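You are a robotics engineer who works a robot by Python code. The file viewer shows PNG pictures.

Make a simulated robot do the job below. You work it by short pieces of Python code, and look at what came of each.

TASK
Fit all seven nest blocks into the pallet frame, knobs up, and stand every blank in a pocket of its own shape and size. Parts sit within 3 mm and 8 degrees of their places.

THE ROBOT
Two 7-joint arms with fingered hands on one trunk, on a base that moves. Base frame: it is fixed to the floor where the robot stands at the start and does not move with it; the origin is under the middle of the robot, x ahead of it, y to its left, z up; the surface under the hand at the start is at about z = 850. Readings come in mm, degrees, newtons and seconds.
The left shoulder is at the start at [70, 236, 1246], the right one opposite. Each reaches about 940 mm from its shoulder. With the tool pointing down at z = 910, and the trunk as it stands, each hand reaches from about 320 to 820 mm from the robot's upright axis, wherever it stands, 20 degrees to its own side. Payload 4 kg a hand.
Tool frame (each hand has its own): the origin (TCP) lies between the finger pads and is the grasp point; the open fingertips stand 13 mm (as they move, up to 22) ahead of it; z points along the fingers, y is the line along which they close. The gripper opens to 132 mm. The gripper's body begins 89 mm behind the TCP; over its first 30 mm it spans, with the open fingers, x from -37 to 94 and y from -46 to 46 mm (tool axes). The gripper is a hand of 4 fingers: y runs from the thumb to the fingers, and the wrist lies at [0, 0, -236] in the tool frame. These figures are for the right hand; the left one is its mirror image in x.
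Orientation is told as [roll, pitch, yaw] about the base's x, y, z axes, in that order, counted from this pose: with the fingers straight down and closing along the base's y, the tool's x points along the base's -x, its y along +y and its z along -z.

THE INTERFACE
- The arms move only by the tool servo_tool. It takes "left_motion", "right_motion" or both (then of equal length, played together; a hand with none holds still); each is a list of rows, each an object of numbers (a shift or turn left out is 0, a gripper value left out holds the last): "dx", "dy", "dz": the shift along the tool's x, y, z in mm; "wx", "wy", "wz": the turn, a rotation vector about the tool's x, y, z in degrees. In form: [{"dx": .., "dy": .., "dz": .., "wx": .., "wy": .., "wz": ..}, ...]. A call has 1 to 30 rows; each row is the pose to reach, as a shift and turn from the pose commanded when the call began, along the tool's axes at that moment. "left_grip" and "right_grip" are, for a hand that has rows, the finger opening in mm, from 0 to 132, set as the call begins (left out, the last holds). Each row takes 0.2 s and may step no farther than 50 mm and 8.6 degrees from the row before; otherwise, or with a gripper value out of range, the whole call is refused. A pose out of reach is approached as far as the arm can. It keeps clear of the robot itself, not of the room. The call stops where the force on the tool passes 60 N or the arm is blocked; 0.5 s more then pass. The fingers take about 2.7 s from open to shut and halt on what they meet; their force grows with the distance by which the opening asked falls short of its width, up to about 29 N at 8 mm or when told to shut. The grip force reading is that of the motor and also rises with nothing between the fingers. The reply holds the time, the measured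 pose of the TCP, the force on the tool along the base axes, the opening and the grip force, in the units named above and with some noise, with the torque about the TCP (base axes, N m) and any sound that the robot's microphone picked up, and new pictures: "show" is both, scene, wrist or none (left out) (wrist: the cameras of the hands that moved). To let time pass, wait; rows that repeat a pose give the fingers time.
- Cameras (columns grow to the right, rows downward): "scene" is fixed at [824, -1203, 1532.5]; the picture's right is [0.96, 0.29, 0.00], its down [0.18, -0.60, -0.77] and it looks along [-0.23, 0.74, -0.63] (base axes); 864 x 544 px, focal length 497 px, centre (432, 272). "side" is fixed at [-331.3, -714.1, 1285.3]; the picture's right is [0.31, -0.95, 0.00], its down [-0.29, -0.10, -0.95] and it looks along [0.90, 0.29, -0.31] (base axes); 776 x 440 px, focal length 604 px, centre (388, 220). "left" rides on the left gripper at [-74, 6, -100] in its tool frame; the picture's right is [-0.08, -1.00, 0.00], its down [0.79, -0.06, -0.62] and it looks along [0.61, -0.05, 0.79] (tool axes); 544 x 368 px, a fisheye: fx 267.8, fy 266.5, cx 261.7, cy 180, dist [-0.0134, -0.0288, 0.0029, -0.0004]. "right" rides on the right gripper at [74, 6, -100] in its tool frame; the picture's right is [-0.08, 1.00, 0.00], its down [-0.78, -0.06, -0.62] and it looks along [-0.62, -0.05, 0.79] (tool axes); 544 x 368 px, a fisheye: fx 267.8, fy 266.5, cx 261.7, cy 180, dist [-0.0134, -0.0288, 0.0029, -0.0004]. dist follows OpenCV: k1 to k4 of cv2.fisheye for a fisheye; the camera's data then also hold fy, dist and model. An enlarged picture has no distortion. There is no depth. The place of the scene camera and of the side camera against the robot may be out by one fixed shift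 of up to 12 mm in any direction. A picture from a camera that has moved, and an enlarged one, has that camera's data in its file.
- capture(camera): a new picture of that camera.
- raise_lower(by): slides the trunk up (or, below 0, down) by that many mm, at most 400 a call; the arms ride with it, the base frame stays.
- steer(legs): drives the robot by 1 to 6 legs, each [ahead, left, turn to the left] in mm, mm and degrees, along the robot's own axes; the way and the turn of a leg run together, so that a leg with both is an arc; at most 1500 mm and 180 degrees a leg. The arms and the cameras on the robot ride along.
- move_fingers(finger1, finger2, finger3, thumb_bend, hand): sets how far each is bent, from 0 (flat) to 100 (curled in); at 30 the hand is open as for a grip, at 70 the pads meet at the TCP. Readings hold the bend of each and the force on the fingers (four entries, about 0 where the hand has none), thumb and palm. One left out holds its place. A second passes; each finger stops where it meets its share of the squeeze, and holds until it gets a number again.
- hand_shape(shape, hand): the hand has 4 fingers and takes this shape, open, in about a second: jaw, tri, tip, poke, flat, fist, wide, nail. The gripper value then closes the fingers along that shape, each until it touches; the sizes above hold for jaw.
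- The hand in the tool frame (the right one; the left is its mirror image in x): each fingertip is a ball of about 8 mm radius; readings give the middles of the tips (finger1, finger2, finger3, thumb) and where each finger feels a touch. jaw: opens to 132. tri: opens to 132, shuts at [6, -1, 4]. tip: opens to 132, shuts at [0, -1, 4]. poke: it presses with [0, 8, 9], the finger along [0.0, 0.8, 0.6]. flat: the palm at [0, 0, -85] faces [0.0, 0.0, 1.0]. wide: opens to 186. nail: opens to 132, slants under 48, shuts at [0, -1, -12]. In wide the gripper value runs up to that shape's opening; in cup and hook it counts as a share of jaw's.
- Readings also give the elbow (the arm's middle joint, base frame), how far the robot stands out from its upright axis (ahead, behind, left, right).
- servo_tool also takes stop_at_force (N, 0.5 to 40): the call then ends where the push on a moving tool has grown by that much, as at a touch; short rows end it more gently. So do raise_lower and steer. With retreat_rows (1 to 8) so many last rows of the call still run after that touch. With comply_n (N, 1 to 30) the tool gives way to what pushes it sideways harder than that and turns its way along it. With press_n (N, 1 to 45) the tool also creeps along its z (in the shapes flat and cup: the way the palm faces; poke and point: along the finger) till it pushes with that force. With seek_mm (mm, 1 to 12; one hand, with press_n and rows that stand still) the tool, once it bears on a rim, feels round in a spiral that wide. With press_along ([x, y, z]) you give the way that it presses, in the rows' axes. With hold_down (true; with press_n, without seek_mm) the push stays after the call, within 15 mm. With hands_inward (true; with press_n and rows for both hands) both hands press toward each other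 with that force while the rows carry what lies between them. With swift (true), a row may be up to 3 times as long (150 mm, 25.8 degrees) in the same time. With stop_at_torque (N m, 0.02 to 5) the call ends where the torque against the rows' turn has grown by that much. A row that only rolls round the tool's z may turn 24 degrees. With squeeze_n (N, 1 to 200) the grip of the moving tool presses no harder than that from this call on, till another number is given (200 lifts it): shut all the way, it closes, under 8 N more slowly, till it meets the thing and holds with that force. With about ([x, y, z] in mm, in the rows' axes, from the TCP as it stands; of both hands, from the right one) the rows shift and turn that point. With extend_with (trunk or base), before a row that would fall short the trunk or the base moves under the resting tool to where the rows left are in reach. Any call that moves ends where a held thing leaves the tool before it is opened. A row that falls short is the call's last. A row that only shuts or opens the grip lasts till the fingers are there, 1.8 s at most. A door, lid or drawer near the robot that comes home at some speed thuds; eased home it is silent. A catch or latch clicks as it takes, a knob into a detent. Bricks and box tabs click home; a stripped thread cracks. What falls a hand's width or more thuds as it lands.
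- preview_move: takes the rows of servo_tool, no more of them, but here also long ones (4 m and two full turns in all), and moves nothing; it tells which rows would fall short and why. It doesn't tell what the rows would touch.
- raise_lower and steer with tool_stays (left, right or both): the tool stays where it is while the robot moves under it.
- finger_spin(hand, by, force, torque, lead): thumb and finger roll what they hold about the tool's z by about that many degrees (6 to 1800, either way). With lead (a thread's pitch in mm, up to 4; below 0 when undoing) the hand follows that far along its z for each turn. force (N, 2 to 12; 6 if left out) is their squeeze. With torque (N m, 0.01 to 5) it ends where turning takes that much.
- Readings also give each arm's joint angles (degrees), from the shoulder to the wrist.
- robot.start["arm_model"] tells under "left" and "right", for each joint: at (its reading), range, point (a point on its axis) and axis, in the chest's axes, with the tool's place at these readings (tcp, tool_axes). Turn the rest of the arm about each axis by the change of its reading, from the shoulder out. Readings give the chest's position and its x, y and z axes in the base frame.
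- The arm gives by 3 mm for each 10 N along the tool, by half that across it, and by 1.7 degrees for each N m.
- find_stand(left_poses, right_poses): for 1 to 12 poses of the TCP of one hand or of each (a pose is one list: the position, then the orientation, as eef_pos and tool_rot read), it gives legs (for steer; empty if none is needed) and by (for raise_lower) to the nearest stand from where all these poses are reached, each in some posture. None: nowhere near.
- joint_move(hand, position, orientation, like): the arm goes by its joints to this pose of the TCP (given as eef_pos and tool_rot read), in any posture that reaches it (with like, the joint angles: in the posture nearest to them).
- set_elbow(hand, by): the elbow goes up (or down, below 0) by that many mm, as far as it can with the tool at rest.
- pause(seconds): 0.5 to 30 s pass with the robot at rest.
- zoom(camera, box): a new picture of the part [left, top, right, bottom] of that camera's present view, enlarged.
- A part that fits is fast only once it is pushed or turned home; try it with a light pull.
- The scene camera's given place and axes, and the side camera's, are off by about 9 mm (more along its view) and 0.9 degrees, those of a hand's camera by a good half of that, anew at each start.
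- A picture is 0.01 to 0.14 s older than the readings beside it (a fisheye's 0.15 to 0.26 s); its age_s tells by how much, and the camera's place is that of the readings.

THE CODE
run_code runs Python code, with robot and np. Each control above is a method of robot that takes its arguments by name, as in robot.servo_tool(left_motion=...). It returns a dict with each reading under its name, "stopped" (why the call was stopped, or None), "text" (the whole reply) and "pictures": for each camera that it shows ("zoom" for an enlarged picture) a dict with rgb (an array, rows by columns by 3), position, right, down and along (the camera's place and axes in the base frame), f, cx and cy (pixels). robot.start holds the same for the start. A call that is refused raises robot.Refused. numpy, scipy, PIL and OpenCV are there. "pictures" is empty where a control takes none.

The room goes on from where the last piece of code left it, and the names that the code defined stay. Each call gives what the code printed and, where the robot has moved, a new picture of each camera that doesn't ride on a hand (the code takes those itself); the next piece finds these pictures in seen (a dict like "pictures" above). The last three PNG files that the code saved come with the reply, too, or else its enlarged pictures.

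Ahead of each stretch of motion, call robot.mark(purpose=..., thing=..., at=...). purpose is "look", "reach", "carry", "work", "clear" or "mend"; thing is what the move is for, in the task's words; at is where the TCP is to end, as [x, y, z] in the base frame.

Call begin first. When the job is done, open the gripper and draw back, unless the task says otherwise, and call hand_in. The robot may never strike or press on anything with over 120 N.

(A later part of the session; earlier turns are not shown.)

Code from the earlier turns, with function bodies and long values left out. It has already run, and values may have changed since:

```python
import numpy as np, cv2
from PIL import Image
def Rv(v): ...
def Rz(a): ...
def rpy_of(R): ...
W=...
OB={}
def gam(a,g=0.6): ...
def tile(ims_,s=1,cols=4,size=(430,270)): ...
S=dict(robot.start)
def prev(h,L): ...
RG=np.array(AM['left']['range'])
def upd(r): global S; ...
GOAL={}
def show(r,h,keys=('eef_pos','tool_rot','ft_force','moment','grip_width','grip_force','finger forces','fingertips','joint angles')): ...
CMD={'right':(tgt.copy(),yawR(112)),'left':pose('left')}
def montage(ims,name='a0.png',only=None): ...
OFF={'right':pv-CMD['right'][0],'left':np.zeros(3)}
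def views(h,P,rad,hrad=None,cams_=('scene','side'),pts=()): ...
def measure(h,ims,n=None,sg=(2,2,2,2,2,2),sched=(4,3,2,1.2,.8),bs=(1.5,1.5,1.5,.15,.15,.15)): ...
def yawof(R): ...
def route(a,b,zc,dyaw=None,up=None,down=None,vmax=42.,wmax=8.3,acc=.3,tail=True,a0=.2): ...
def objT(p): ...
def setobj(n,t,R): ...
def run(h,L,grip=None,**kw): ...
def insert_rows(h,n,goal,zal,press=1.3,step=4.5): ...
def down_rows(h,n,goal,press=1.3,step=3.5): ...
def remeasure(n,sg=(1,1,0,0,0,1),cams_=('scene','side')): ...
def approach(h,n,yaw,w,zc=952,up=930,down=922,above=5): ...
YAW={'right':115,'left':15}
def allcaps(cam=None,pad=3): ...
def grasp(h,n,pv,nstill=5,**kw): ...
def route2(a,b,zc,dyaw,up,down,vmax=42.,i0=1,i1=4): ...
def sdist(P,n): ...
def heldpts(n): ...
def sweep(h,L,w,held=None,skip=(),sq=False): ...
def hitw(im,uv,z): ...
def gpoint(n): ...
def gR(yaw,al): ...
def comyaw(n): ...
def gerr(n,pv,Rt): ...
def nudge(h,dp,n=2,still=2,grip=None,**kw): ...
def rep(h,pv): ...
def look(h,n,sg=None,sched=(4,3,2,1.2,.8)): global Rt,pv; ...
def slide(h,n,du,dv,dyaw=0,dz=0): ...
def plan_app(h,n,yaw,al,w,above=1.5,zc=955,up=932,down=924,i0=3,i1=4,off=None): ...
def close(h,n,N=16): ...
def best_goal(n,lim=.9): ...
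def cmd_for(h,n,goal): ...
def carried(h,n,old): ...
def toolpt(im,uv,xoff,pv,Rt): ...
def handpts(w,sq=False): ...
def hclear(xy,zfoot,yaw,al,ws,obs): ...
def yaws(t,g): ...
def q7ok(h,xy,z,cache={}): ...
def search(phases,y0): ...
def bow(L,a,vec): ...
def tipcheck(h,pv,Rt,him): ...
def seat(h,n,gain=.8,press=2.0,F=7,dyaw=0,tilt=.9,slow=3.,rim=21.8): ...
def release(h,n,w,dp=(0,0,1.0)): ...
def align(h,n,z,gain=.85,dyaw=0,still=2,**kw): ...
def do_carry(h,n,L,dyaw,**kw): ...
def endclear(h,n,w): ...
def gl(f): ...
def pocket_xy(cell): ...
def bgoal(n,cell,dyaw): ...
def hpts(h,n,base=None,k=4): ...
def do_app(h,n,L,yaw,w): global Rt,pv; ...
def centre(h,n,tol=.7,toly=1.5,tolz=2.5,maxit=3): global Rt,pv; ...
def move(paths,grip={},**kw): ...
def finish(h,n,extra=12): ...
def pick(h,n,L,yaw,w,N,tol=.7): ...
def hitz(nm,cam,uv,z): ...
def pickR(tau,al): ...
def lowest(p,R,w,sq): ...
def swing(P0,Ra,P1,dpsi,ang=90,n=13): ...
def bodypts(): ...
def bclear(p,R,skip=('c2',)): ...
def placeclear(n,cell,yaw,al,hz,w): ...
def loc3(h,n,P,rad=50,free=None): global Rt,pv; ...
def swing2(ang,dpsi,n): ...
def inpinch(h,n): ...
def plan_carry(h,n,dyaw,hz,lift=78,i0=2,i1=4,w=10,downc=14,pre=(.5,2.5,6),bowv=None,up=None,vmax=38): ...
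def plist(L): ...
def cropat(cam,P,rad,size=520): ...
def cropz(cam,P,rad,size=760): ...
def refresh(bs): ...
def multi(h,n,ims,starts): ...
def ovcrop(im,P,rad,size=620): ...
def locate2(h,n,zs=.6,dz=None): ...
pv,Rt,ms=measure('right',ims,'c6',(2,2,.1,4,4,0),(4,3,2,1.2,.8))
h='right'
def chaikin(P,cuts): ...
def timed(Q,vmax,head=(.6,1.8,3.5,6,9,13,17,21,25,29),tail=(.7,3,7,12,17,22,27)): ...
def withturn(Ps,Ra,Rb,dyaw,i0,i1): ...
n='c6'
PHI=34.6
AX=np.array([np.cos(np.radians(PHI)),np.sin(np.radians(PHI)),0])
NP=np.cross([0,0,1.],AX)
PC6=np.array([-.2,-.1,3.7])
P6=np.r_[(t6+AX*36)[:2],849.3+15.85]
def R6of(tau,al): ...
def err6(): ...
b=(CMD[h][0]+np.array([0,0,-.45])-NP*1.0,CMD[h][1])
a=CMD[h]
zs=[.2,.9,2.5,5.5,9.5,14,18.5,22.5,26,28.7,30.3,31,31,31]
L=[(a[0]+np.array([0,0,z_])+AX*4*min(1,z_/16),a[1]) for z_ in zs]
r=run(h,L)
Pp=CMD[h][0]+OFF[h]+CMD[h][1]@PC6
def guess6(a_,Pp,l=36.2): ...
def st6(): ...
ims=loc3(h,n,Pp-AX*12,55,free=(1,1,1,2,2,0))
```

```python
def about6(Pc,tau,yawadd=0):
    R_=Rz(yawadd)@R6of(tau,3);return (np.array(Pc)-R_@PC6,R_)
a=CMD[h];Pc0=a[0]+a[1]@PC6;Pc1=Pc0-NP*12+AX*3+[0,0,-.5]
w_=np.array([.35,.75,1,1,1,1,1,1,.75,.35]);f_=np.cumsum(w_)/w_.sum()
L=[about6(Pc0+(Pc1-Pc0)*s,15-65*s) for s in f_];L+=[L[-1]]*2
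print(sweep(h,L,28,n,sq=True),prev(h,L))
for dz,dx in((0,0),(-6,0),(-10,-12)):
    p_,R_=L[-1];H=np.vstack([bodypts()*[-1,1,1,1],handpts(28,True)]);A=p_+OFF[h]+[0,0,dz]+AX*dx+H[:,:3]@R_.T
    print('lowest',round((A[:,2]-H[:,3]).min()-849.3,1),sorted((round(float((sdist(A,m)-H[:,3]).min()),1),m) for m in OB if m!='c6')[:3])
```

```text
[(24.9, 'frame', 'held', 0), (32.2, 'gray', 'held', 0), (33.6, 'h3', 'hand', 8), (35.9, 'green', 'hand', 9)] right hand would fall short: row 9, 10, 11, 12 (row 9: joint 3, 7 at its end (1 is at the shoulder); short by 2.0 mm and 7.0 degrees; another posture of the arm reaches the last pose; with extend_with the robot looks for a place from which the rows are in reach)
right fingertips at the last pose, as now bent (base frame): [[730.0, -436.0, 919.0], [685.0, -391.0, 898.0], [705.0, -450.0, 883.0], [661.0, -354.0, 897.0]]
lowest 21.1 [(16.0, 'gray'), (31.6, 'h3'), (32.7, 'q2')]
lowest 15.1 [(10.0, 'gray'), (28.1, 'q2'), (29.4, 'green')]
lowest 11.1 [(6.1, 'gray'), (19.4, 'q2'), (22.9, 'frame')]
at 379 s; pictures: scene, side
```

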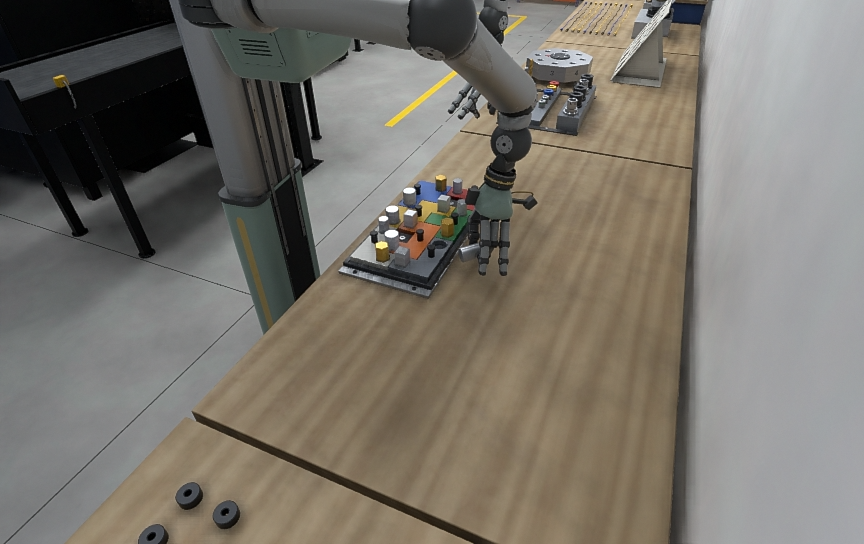

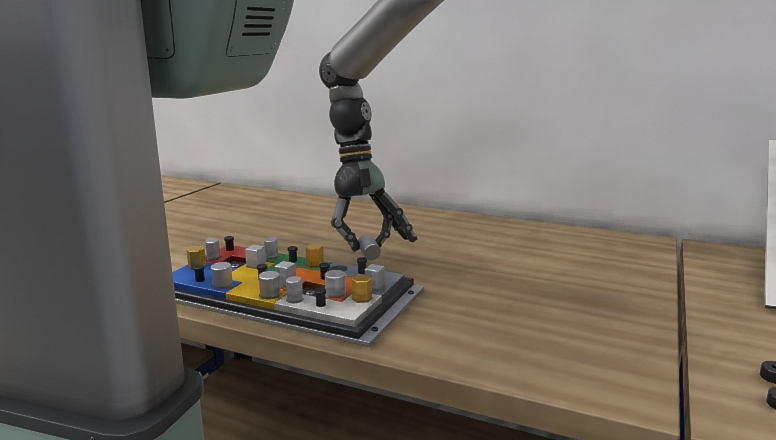

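```python
def clr6(p_,R_):
    H=np.vstack([bodypts()*[-1,1,1,1],handpts(28,True)]);A=p_+OFF[h]+H[:,:3]@R_.T
    return round(float((A[:,2]-H[:,3]).min()-849.3),1),sorted((round(float((sdist(A,m)-H[:,3]).min()),1),m) for m in OB if m!='c6')[:2]
for ya in(0,-10,-20):
  for sh in((0,0),(25,0),(50,0),(25,25),(50,30)):
    Pc1=Pc0+[sh[0],sh[1],-.5]
    L=[about6(Pc0+(Pc1-Pc0)*s,15-65*s,ya*s) for s in f_]
    p_,R_=L[-1];print(ya,sh,clr6(p_+[0,0,-10]-Rz(ya)@AX*10,R_),prev(h,L).split('\n')[0][:130])
```

```text
0 (0, 0) (11.1, [(6.3, 'gray'), (18.7, 'frame')]) right hand would fall short: row 9, 10 (row 9: joint 3, 7 at its end (1 is at the shoulder); short by 2.0 mm and 7.0 degrees; anot
0 (25, 0) (11.1, [(7.6, 'gray'), (28.6, 'green')]) right hand would fall short: row 9, 10 (row 9: joint 3, 7 at its end (1 is at the shoulder); short by 1.0 mm and 6.0 degrees; anot
0 (50, 0) (11.1, [(25.1, 'gray'), (41.1, 'frame')]) right hand would fall short: row 9, 10 (row 9: joint 3, 7 at its end (1 is at the shoulder); short by 2.0 mm and 4.0 degrees; anot
0 (25, 25) (11.1, [(17.0, 'gray'), (19.6, 'h3')]) right hand would fall short: row 9, 10 (row 9: joint 3, 7 at its end (1 is at the shoulder); short by 1.0 mm and 4.0 degrees; anot
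0 (50, 30) (11.1, [(30.0, 'gray'), (36.7, 'h3')]) right hand would fall short: row 10 (row 10: joint 3, 7 at its end (1 is at the shoulder); short by 1.0 mm and 4.0 degrees; anothe
-10 (0, 0) (11.1, [(8.4, 'gray'), (11.2, 'h3')]) right hand would fall short: row 9, 10 (row 9: joint 3, 7 at its end (1 is at the shoulder); short by 2.0 mm and 4.0 degrees; anot
-10 (25, 0) (11.1, [(12.0, 'gray'), (30.4, 'green')]) right hand would fall short: row 10 (row 10: joint 3, 7 at its end (1 is at the shoulder); short by 2.0 mm and 4.0 degrees; anothe
-10 (50, 0) (11.1, [(26.0, 'gray'), (40.9, 'frame')]) every row is in reach
-10 (25, 25) (11.1, [(16.0, 'gray'), (16.3, 'h3')]) every row is in reach
-10 (50, 30) (11.1, [(24.4, 'h3'), (31.8, 'gray')]) every row is in reach
-20 (0, 0) (11.1, [(7.2, 'gray'), (9.9, 'h3')]) right hand would fall short: row 10 (row 10: joint 3, 7 at its end (1 is at the shoulder); short by 2.0 mm and 3.0 degrees; anothe
-20 (25, 0) (11.1, [(11.9, 'gray'), (29.5, 'h3')]) every row is in reach
-20 (50, 0) (11.1, [(28.6, 'gray'), (31.8, 'h3')]) every row is in reach
-20 (25, 25) (11.1, [(7.0, 'h3'), (18.1, 'gray')]) every row is in reach
-20 (50, 30) (11.1, [(14.4, 'h3'), (31.6, 'gray')]) every row is in reach
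at 379 s; pictures: scene, side
```

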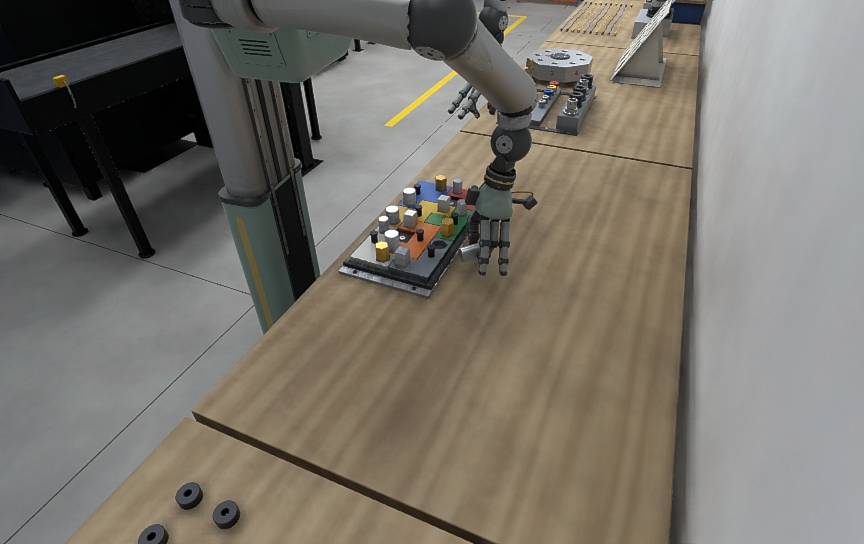

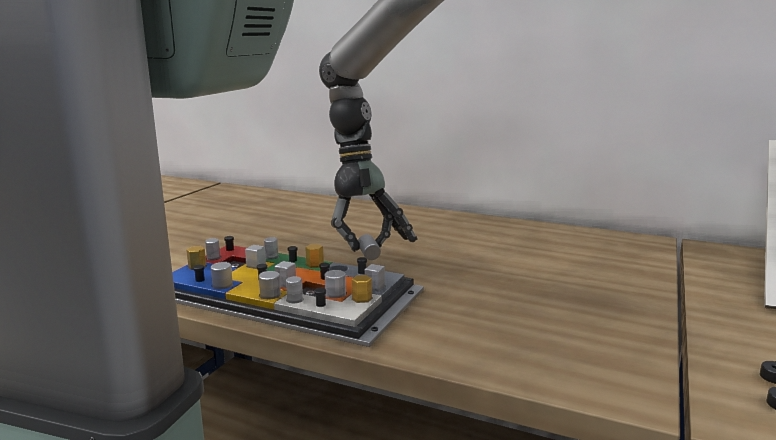

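```python
import re
for ya in(-20,-30,-40):
  for sh in((35,-10),(50,0),(60,-20)):
    Pc1=Pc0+[sh[0],sh[1],-.5]
    L=[about6(Pc0+(Pc1-Pc0)*s,15-65*s,ya*s) for s in f_];p_,R_=L[-1]
    L+=[about6(Pc1+[0,0,-8]-Rz(ya)@AX*8,-50-3*k,ya) for k in range(0,10)]
    t_=prev(h,L).split('\n')[0];m_=re.search(r'row (\d+)',t_)
    print(ya,sh,clr6(p_+[0,0,-10]-Rz(ya)@AX*10,R_),'first short tau',-50-3*(int(m_.group(1))-11) if m_ else None,t_[t_.find('('):][:60])
print(robot.start['arm_model']['right'].keys() if isinstance(robot.start['arm_model']['right'],dict) else None, RG, S['right_joint angles'],S['right_elbow'])
```

```text
-20 (35, -10) (11.1, [(19.0, 'gray'), (39.4, 'h3')]) first short tau -50 (row 11: joint 3, 7 at its end (1 is at the shoulder); short
-20 (50, 0) (11.1, [(28.6, 'gray'), (31.8, 'h3')]) first short tau -56 (row 13: joint 3, 7 at its end (1 is at the shoulder); short
-20 (60, -20) (11.1, [(30.5, 'gray'), (42.0, 'frame')]) first short tau -56 (row 13: joint 3, 7 at its end (1 is at the shoulder); short
-30 (35, -10) (11.1, [(17.9, 'gray'), (21.3, 'h3')]) first short tau None h
-30 (50, 0) (11.1, [(22.4, 'h3'), (31.4, 'gray')]) first short tau None h
-30 (60, -20) (11.1, [(32.7, 'gray'), (36.8, 'h3')]) first short tau -59 (row 14: joint 3, 7 at its end (1 is at the shoulder); short
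-40 (35, -10) (11.1, [(14.3, 'h3'), (15.9, 'gray')]) first short tau None h
-40 (50, 0) (11.1, [(17.1, 'h3'), (26.7, 'gray')]) first short tau None h
-40 (60, -20) (11.1, [(29.8, 'h3'), (33.6, 'gray')]) first short tau None h
dict_keys(['at', 'range', 'point', 'axis', 'slides', 'tcp', 'tool_axes']) [[ -66.  170.]
 [ -23.  147.]
 [-147.  147.]
 [   2.  144.]
 [ -84.   84.]
 [-115.  115.]
 [-172.  172.]] [88.8, 6.5, -127.0, 83.3, -65.9, 10.7, -138.2] [620.6, -512.8, 1375.3]
at 379 s; pictures: scene, side
```

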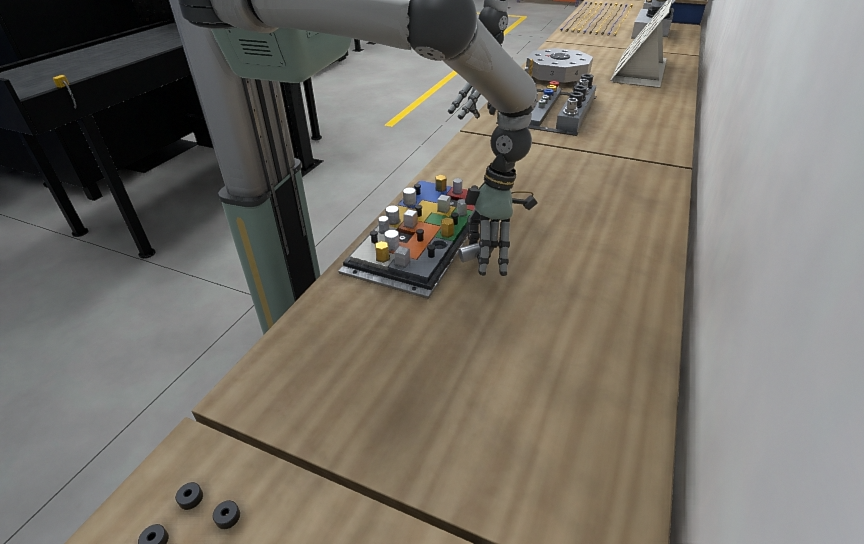

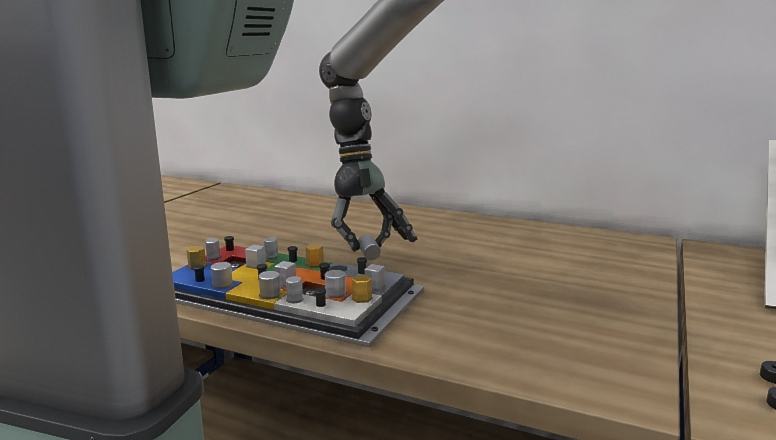

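```python
YA=-38;TAU1=-55;Pc1=Pc0+[58,-14,0]
w_=np.array([.35,.75,1,1,1,1,1,1,1,1,.75,.35]);f_=np.cumsum(w_)/w_.sum()
L=[about6(Pc0+(Pc1-Pc0)*s,15+(TAU1-15)*s,YA*s) for s in f_];L+=[L[-1]]*2
p_,R_=L[-1];print(clr6(p_,R_),clr6(p_+[0,0,-11]-Rz(YA)@AX*10,R_),sweep(h,L,28,n,sq=True),min(clr6(*x)[1][0] for x in L))
old=CMD[h];robot.mark(purpose='mend',thing='large round blank, standing it up',at=[float(v) for v in L[-1][0]])
r=run(h,L);show(r,h,('eef_pos','tool_rot','ft_force','grip_width','finger forces','fingertips','joint angles'));print(rpy_of(CMD[h][1]))
if r['stopped'] is None:
    carried(h,n,old);AX0,NP0=AX,NP;AX=Rz(YA)@AX0;NP=Rz(YA)@NP0;PHI+=YA
    Pp=CMD[h][0]+OFF[h]+CMD[h][1]@PC6
    ims=loc3(h,n,Pp-[0,0,12],55,free=(3,3,3,5,5,0));st6();montage(ims[:3])
```

```text
(20.1, [(30.9, 'h3'), (36.2, 'gray')]) (9.1, [(17.7, 'h3'), (21.7, 'gray')]) [(25.2, 'frame', 'held', 0), (32.5, 'gray', 'held', 0), (42.3, 'green', 'held', 0), (78.5, 'orange', 'held', 0)] (30.9, 'h3')
t 381.5 stopped: None | eef_pos [719.5, -378.1, 900.0] | tool_rot [2.9, 55.3, 176.7] | ft_force [0.2, 1.3, -2.7] | grip_width 28.3 | finger forces [0.0, 12.6, 0.0, 0.0, 12.5, 0.0] | fingertips [[22.4, 84.0, 1.6], [0.4, 20.4, 3.8], [-22.6, 81.1, 2.0], [0.0, -22.0, 2.6]] | joint angles [71.7, 20.4, -129.4, 106.4, -35.8, -83.7, -106.1]
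   ['right_touch: [-, [-0.5, 16.0, 3.9], -, [0.5, -15.8, 2.9]]', "right joints allow a turn about the tool's z of: [360.0, -130.0]"]
[  3.   55.  176.6]
vTCP [ 719.92 -377.85  899.01] [  2.7   55.14 176.46] -cmd [ 0.15  0.79 -0.87]
c6 [ 711.64 -377.7    12.64    1.1    17.86  -38.54] sd [0.49 0.24 0.17 0.59 0.74 0.  ] {'right': '20/26 med 0.14', 'side': '17/21 med 0.13', 'scene': '18/21 med 0.17'}
visual-reading [ 0.42  0.25 -0.99] []
elevation 72.1 side lean -0.0 pinch from foot 36.56 lateral 0.05 along pinch -0.28 pinch height 47.43
at 381 s; pictures: scene, side, a0.png
```

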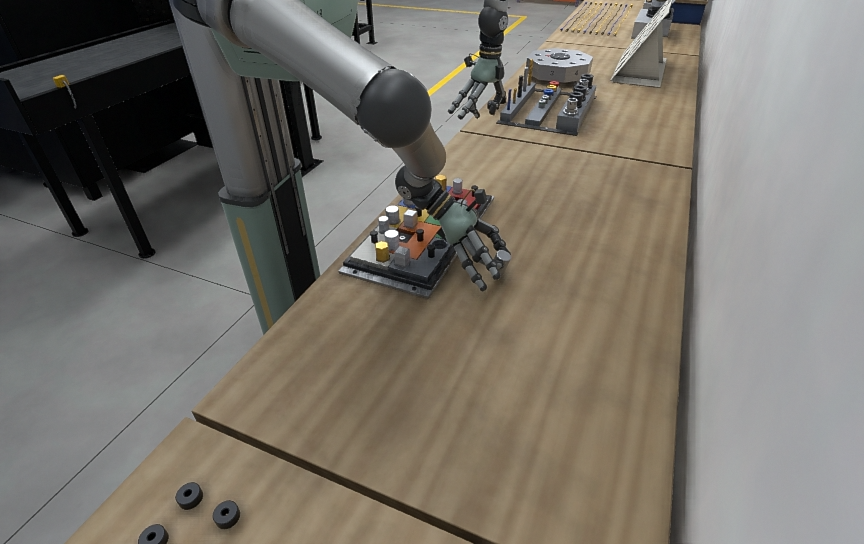

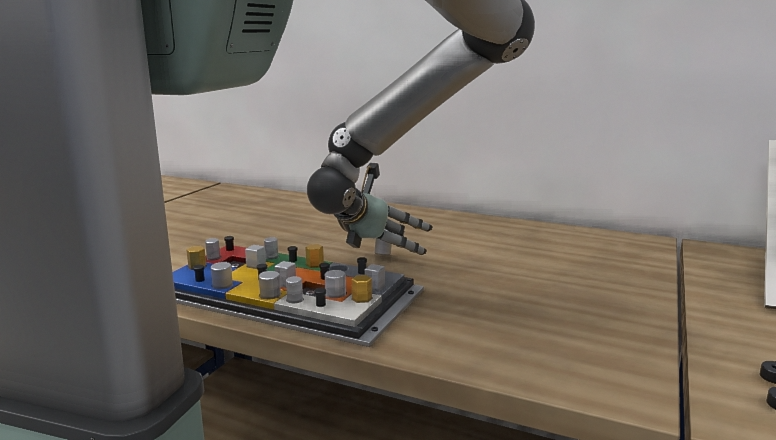

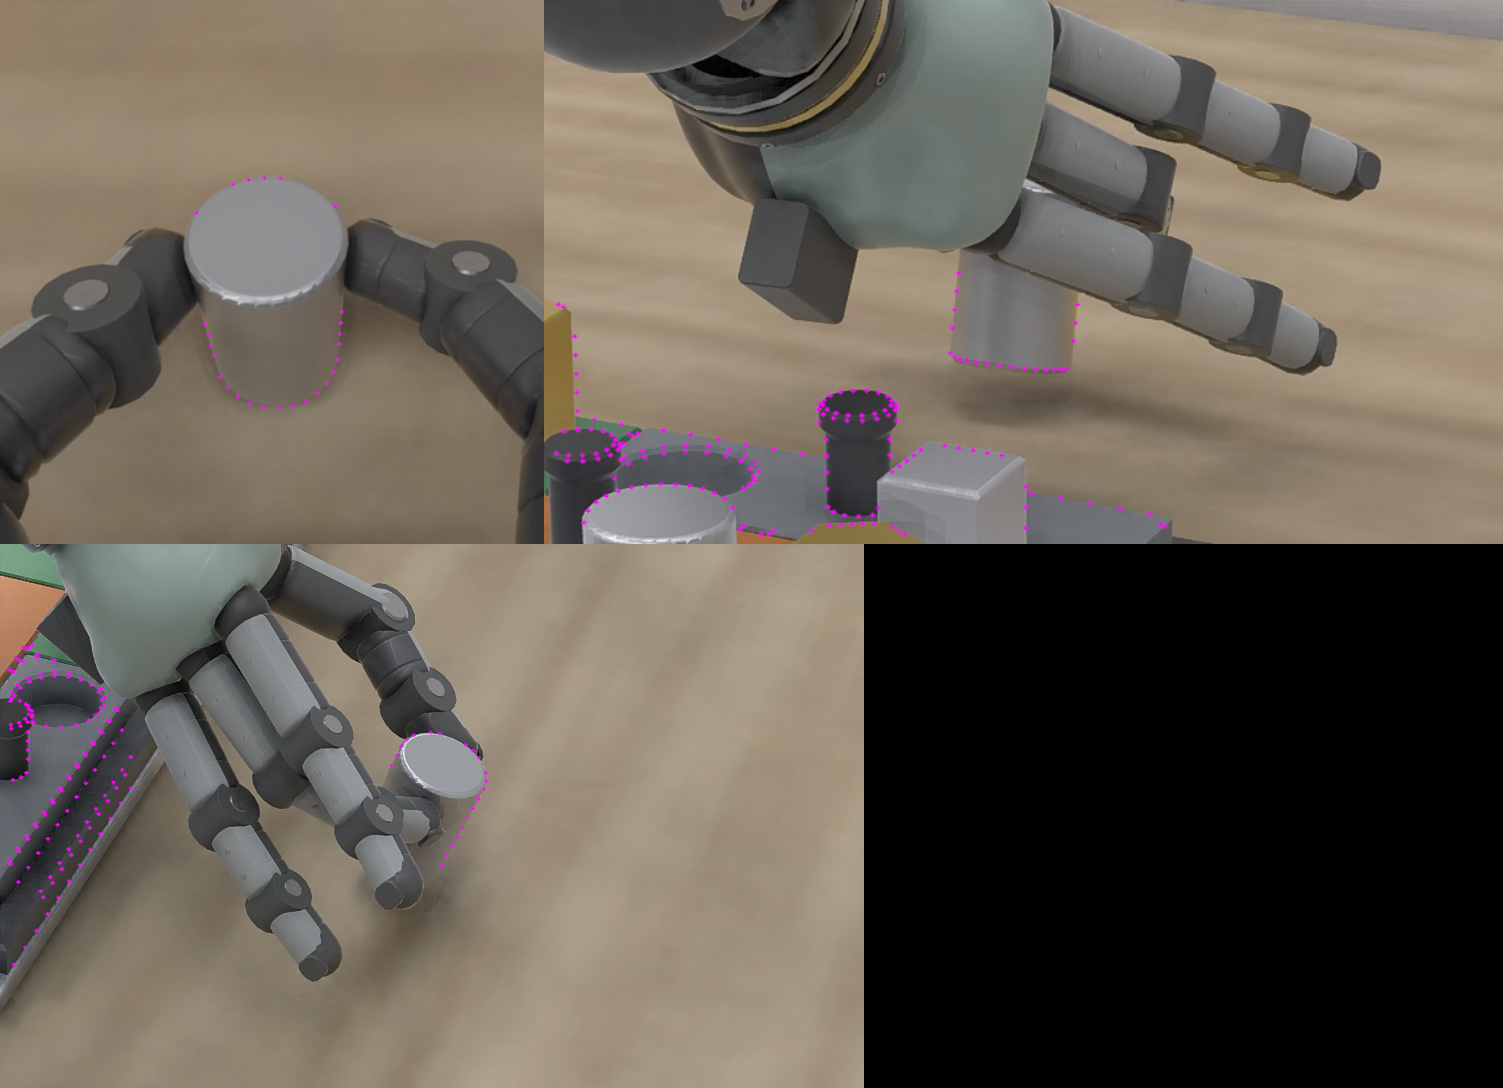

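```python
a=CMD[h];Pc=a[0]+a[1]@PC6;h0=(pv+Rt@PC6)[2]-849.3;l6=36.5;r6=15.1;a0=72.1
dep=lambda e:l6*np.sin(np.radians(e))+r6*np.cos(np.radians(e));edg=lambda e:-l6*np.cos(np.radians(e))+r6*np.sin(np.radians(e))
PRESS=1.2;T0=Pc+AX*12+[0,0,dep(a0)-h0]
pts=[Pc+AX*3+[0,0,-1],Pc+AX*7.5+[0,0,-2.6],Pc+AX*11+[0,0,-4.8],T0+[0,0,1.0],T0-[0,0,.6]]
for e_ in(75,79,83,87,90,90,90):pts.append(T0-AX*(edg(e_)-edg(a0))+[0,0,dep(e_)-dep(a0)-PRESS])
taus=[TAU1]*6+[TAU1+1,TAU1+3,TAU1+5,TAU1+6,TAU1+6,TAU1+6]
L=[about6(p_,t_) for p_,t_ in zip(pts,taus)];plist(L);print(min(clr6(*x)[1][0] for x in L),min(clr6(*x)[0] for x in L))
robot.mark(purpose='mend',thing='large round blank, standing it up',at=[float(v) for v in L[-1][0]])
r=run(h,L,stop_at_force=15);show(r,h,('eef_pos','tool_rot','ft_force','mean force','grip_width','finger forces','fingertips'))
Pp=CMD[h][0]+OFF[h]+CMD[h][1]@PC6
if r['stopped'] is None:
    W['p_c6']=np.r_[Pp[:2],0,0,0,0]
    ims=loc3(h,n,Pp-[0,0,12],55,free=(3,3,1,4,4,0));st6();montage(ims[:3])
```

```text
(723,-379,899|177) (727,-379,897|177) (731,-379,895|177) (732,-379,893|177) (732,-379,891|177) (730,-379,890|177) (727,-379,890|177) (724,-379,889|177) (722,-379,889|177) (720,-379,888|177) (720,-379,888|177) (720,-379,888|177)
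(29.0, 'h3') 11.6
t 384.1 stopped: None | eef_pos [720.8, -378.1, 888.7] | tool_rot [2.9, 49.3, 176.6] | ft_force [1.3, -0.9, 1.9] | mean force [1.73, -0.81, 2.08] | grip_width 28.3 | finger forces [0.1, 13.4, 0.0, 0.0, 12.7, 0.0] | fingertips [[22.4, 84.0, 1.6], [0.4, 20.4, 3.8], [-22.6, 81.1, 2.0], [0.0, -22.0, 2.6]]
   ['right_touch: [-, [0.8, 16.4, 3.7], -, [-0.4, -15.4, 2.7]]', "right joints allow a turn about the tool's z of: [360.0, -110.0]"]
vTCP [ 721.58 -377.64  888.53] [  2.8   49.17 176.34] -cmd [1.5  1.01 0.49]
c6 [ 724.34 -378.22   -0.18   -0.34   -1.28    0.  ] sd [0.26 0.19 0.15 0.45 0.43 0.  ] {'right': '18/36 med 0.14', 'side': '20/23 med 0.09', 'scene': '19/24 med 0.25'}
visual-reading [ 0.78  0.46 -0.17] []
elevation 91.3 side lean 0.3 pinch from foot 36.84 lateral -0.7 along pinch -0.17 pinch height 36.66
at 384 s; pictures: scene, side, a0.png
```

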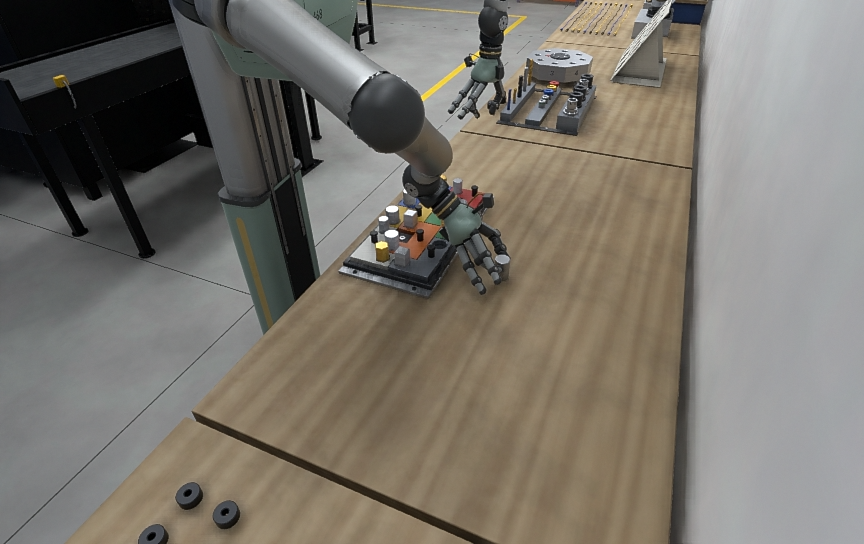

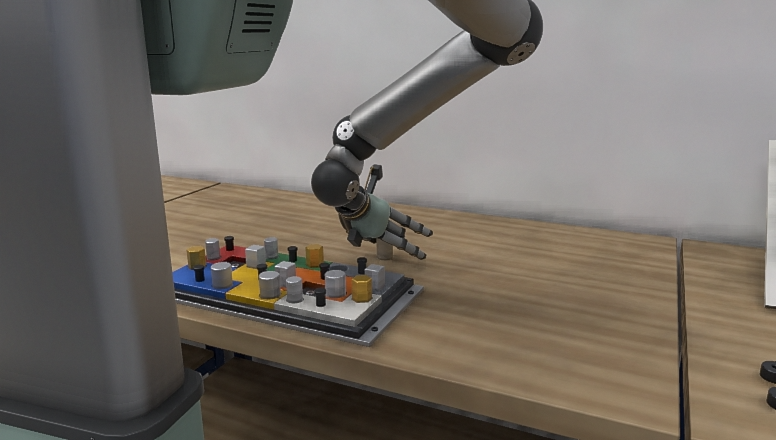

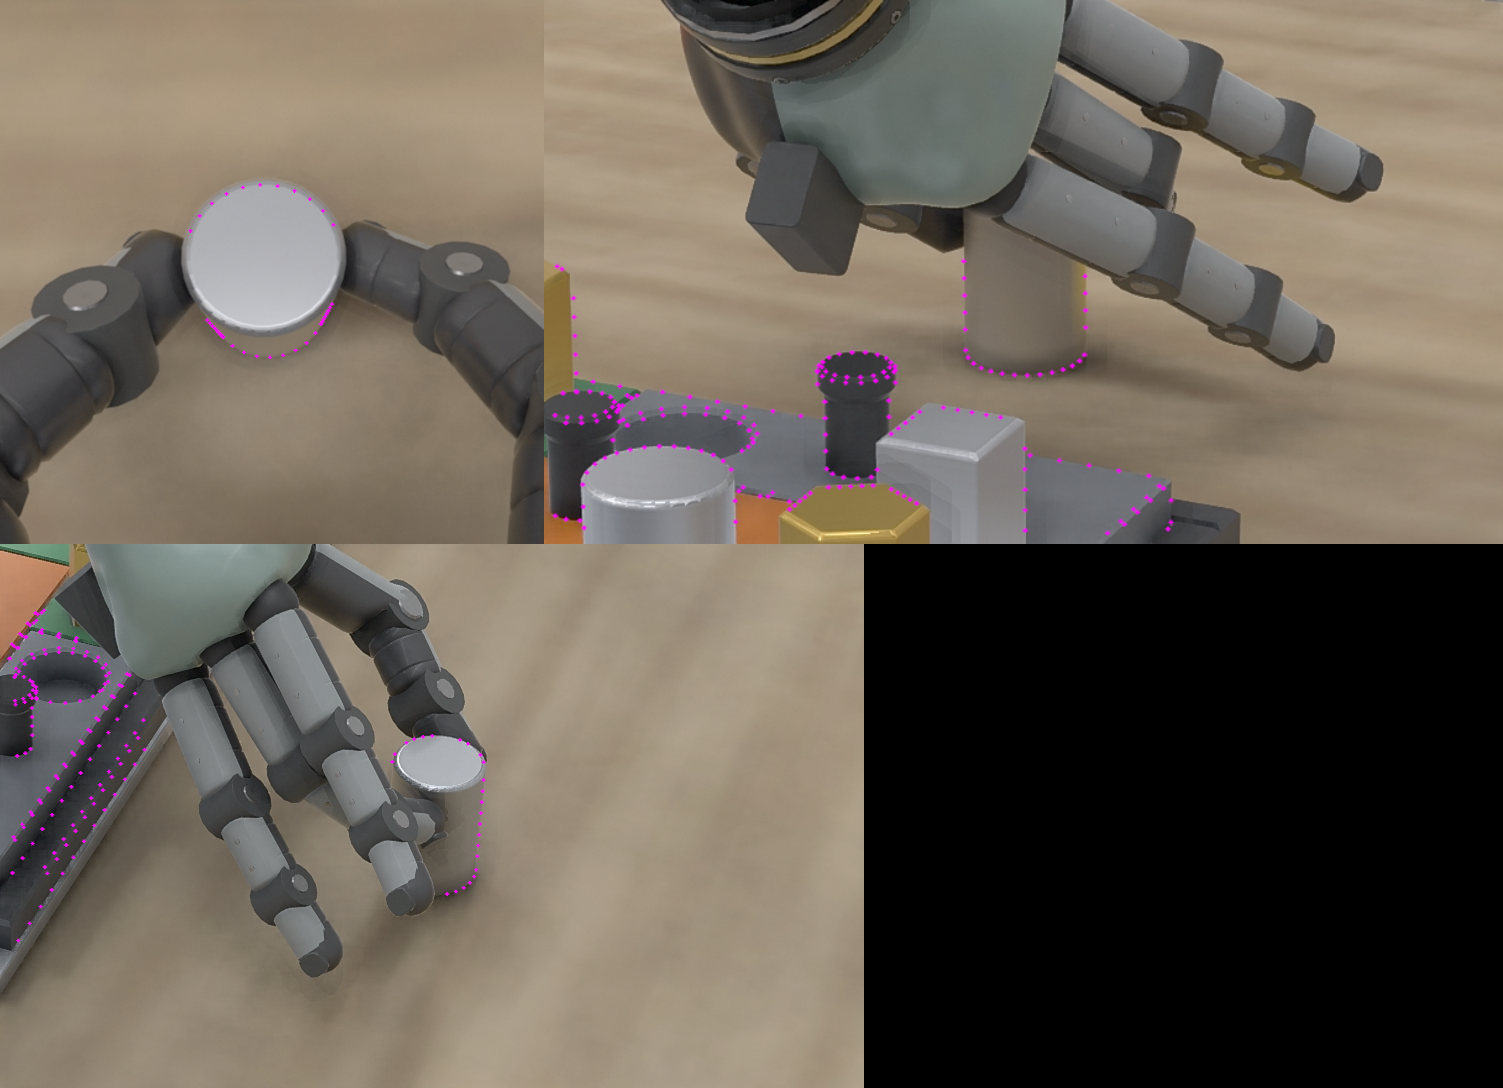

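```python
a=CMD[h];Pc=a[0]+a[1]@PC6;t0_=TAU1+6
w_=np.array([.35,.75,1,1,1,1,1,.75,.35]);f_=np.cumsum(w_)/w_.sum()
L=[about6(Pc+AX*.5*s,t0_*(1-s)) for s in f_];L+=[L[-1]]*2
robot.mark(purpose='mend',thing='large round blank, standing it up',at=[float(v) for v in L[-1][0]])
r=run(h,L,stop_at_force=15);show(r,h,('eef_pos','tool_rot','ft_force','mean force','grip_width','finger forces','fingertips','joint angles'))
if r['stopped'] is None:
    YAW[h]=PHI+180;Pp=CMD[h][0]+OFF[h]+CMD[h][1]@PC6;W['p_c6'][2:]=0
    ims=loc3(h,n,Pp-[0,0,12],55,free=(3,3,1,4,4,0));st6();montage(ims[:3])
```

```text
t 386.4 stopped: None | eef_pos [723.8, -379.1, 889.3] | tool_rot [3.2, -0.1, 176.7] | ft_force [0.4, 0.7, 0.5] | mean force [0.51, -0.45, -0.15] | grip_width 28.3 | finger forces [0.0, 13.6, 0.0, 0.0, 13.6, 0.1] | fingertips [[22.4, 84.0, 1.6], [0.5, 21.5, 4.6], [-22.6, 81.1, 2.0], [0.0, -22.0, 2.6]] | joint angles [73.5, 20.9, -101.3, 81.1, -73.3, -14.1, -116.6]
   ['right_touch: [-, [0.1, 16.7, 4.0], -, [0.1, -14.7, 3.5]]', "right joints allow a turn about the tool's z of: [290.0, -70.0]"]
vTCP [ 724.03 -377.21  888.23] [  3.12   0.02 176.59] -cmd [ 0.6   1.65 -0.94]
c6 [ 722.3  -377.92    0.62   -0.01    3.4     0.  ] sd [0.16 0.15 0.1  0.35 0.53 0.  ] {'right': '25/26 med 0.09', 'side': '31/34 med 0.14', 'scene': '7/7 med 0.06'}
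visual-reading [ 0.23  1.89 -1.07] ['gray', 'h3', 'c2', 'c5']
elevation 86.6 side lean 0.2 pinch from foot 34.64 lateral 0.56 along pinch -0.59 pinch height 35.23
at 386 s; pictures: scene, side, a0.png
```

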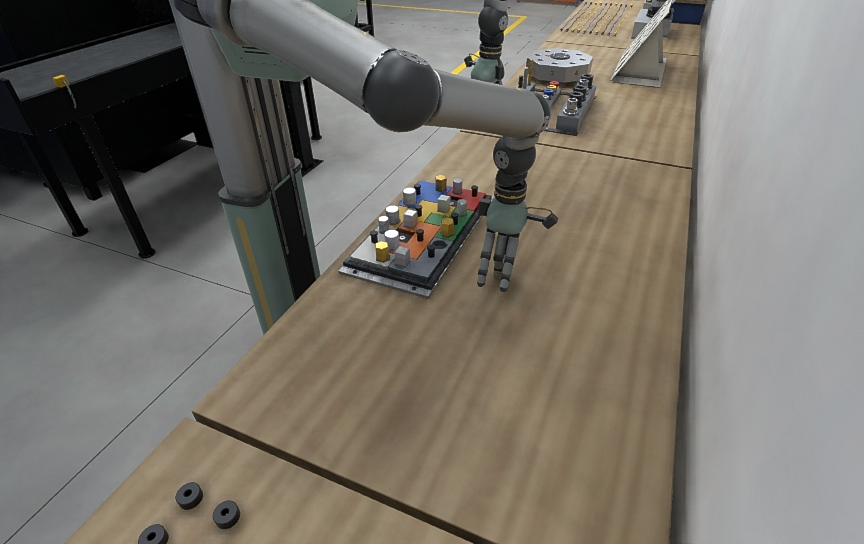

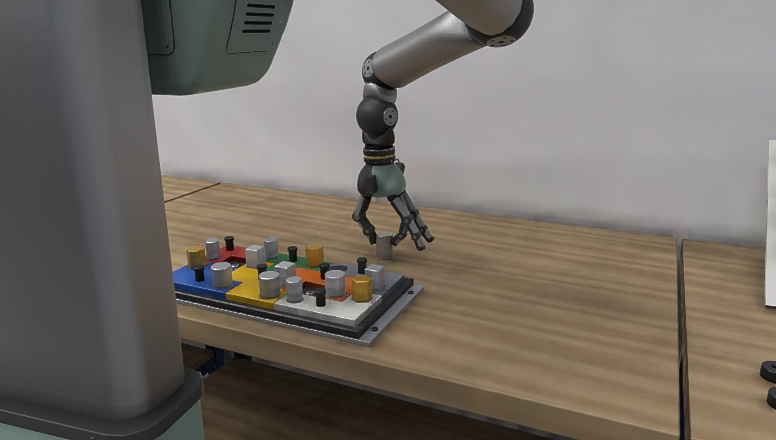

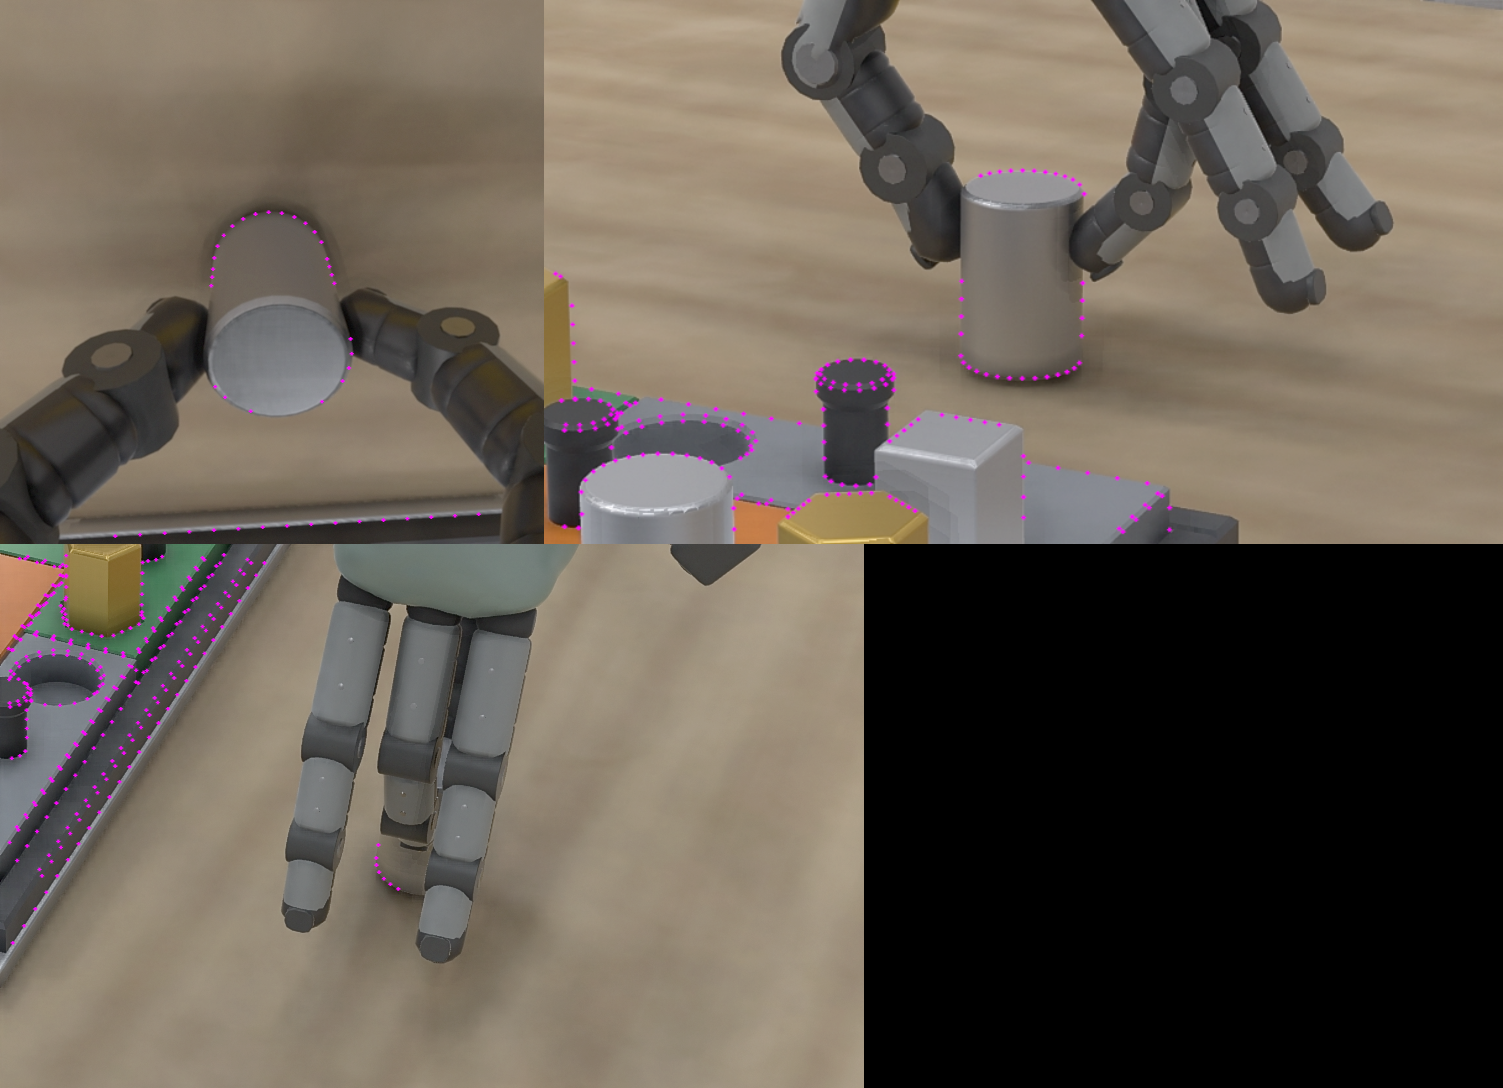

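```python
keep=W['p_c6'].copy();refresh(['gray']);W['p_c6']=keep
print([(y,placeclear('c6',(3,2),y,3,34.6,(28,42))) for y in range(216,236,3)])
d=bgoal(n,(3,2),225-YAW[h]);print(d,GOAL[n])
a=CMD[h];b=cmd_for(h,n,GOAL[n]+[0,0,20,0,0,0]);z=a[0][2];e=(b[0]-a[0])*[1,1,0];e/=np.linalg.norm(e);print(b[0],rpy_of(b[1]))
Q=chaikin([a[0],a[0]+[0,0,10],a[0]+e*30+[0,0,16],a[0]+e*85+[0,0,46],[b[0][0],b[0][1],z+46],b[0]],[(4,8),12,18,(14,7)])
L=withturn(timed(Q,20,tail=(.7,2.5,5,9,13,17)),a[1],b[1],d,3,5);plist(L);print(len(L),sweep(h,L,28,n,sq=True),prev(h,L).split('\n')[0]);endclear(h,n,(28,42))
```

```text
gray moved [-0.    0.01 -0.01] sd [0.06 0.07 0.08] {'scene': '151/199 med 0.06', 'side': '83/116 med 0.07'}
[(216, (5.5, 'h3')), (219, (6.9, 'h3')), (222, (8.0, 'h3')), (225, (8.2, 'orange')), (228, (8.2, 'orange')), (231, (7.4, 'orange')), (234, (5.6, 'orange'))]
48.400000000000006 [ 577.11 -341.56   15.7     0.      0.     48.4 ]
[ 575.62 -343.14  924.29] [   2.79    3.39 -135.01]
(723,-379,890|177) (723,-379,892|177) (723,-379,895|177) (720,-378,899|180) (712,-376,902|-174) (700,-373,904|-168) (685,-369,911|-162) (668,-365,920|-156) (651,-361,929|-150) (633,-357,935|-144) (614,-352,935|-138) (597,-348,935|-135) (585,-345,935|-135) (577,-343,932|-135) (576,-343,927|-135) (576,-343,925|-135) (576,-343,924|-135) (576,-343,924|-135)
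18 [(6.1, 'gray', 'held', 16), (9.1, 'orange', 'held', 16), (9.7, 'green', 'held', 16), (12.6, 'h3', 'hand', 16)] every row is in reach
clearance at the end [[(8.2, 'gray'), (8.6, 'orange')], [(7.9, 'orange'), (8.4, 'green')]]
at 386 s; pictures: scene, side, 1841_zoom.png, 1843_zoom.png
```

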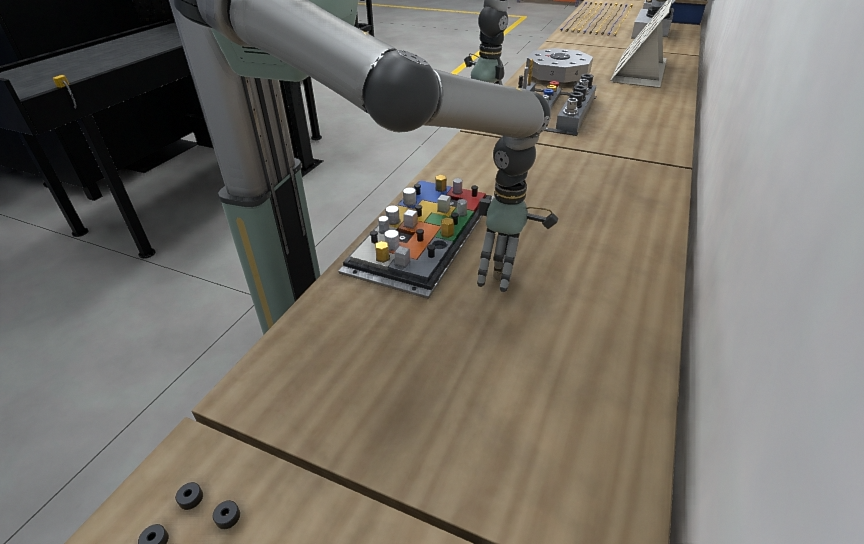

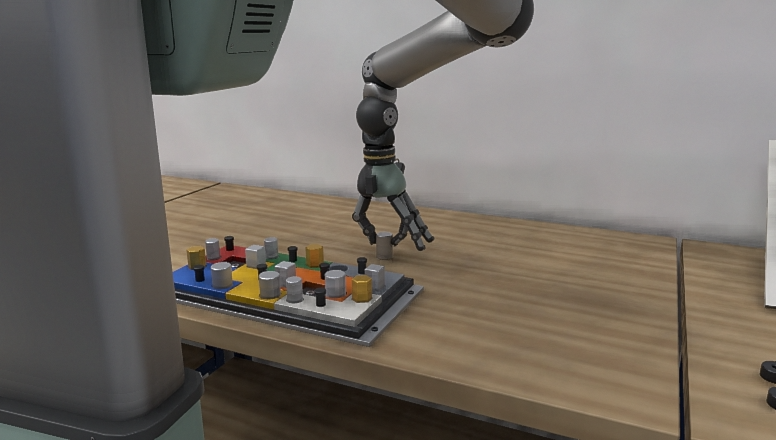

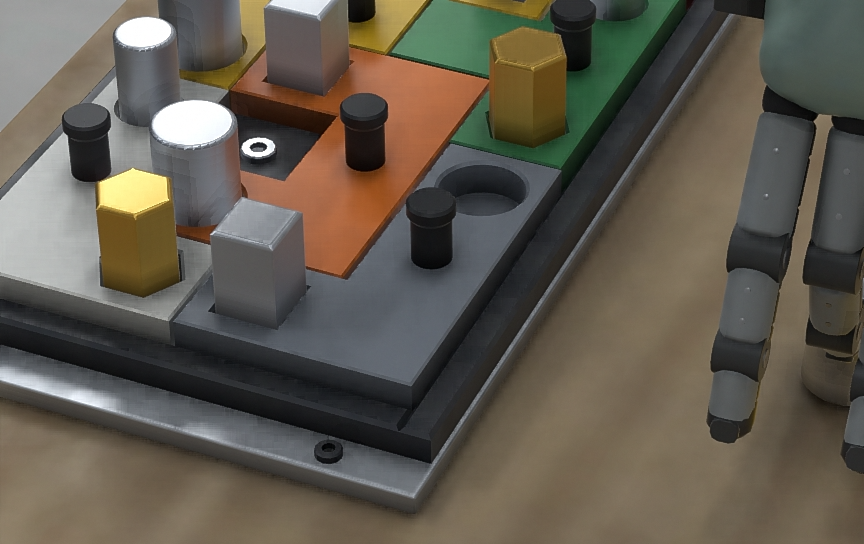

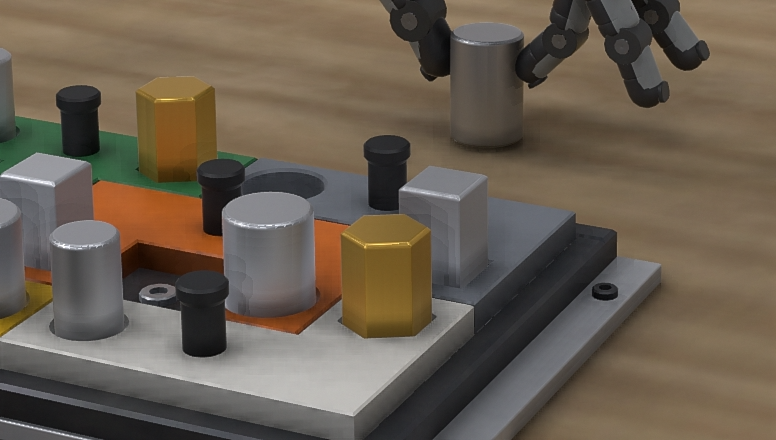

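```python
ims=do_carry(h,n,L,d,squeeze_n=18);montage(ims[:3]);inpinch(h,n);endclear(h,n,(28,42))
```

```text
t 390.2 stopped: None | eef_pos [574.9, -342.0, 924.1] | tool_rot [2.6, 3.3, -135.1] | ft_force [0.4, 0.1, -2.4] | grip_width 28.1 | finger forces [0.0, 15.3, 0.0, 0.1, 15.2, 0.1] | joint angles [82.0, 22.2, -114.6, 117.8, -68.2, -23.7, -131.4]
   ['right_touch: [-, [0.1, 17.1, 4.0], -, [-0.3, -14.6, 3.0]]', "right joints allow a turn about the tool's z of: [300.0, -50.0]"]
vTCP [ 575.35 -341.69  920.73] [   2.48    2.78 -135.  ] -cmd [-0.27  1.45 -3.56]
c6 [ 574.44 -343.13   34.86   -2.97    3.34   48.4 ] sd [0.17 0.15 0.1  0.43 0.38 0.  ] {'right': '25/25 med 0.13', 'scene': '13/17 med 0.24', 'side': '33/33 med 0.15'}
in pinch [ 1.33  0.62 -3.64] reading-cmd [-0.72  1.14 -0.19]
err (frame axes) [-2.48 -1.86 19.16 -2.97  3.34  0.  ]
pinch at 32.39 above the foot; lateral 0.86 along the pinch -0.44 tilt [-2.97  3.34]
clearance at the end [[(6.6, 'gray'), (7.1, 'orange')], [(6.3, 'orange'), (6.8, 'green')]]
at 390 s; pictures: scene, side, a0.png
```

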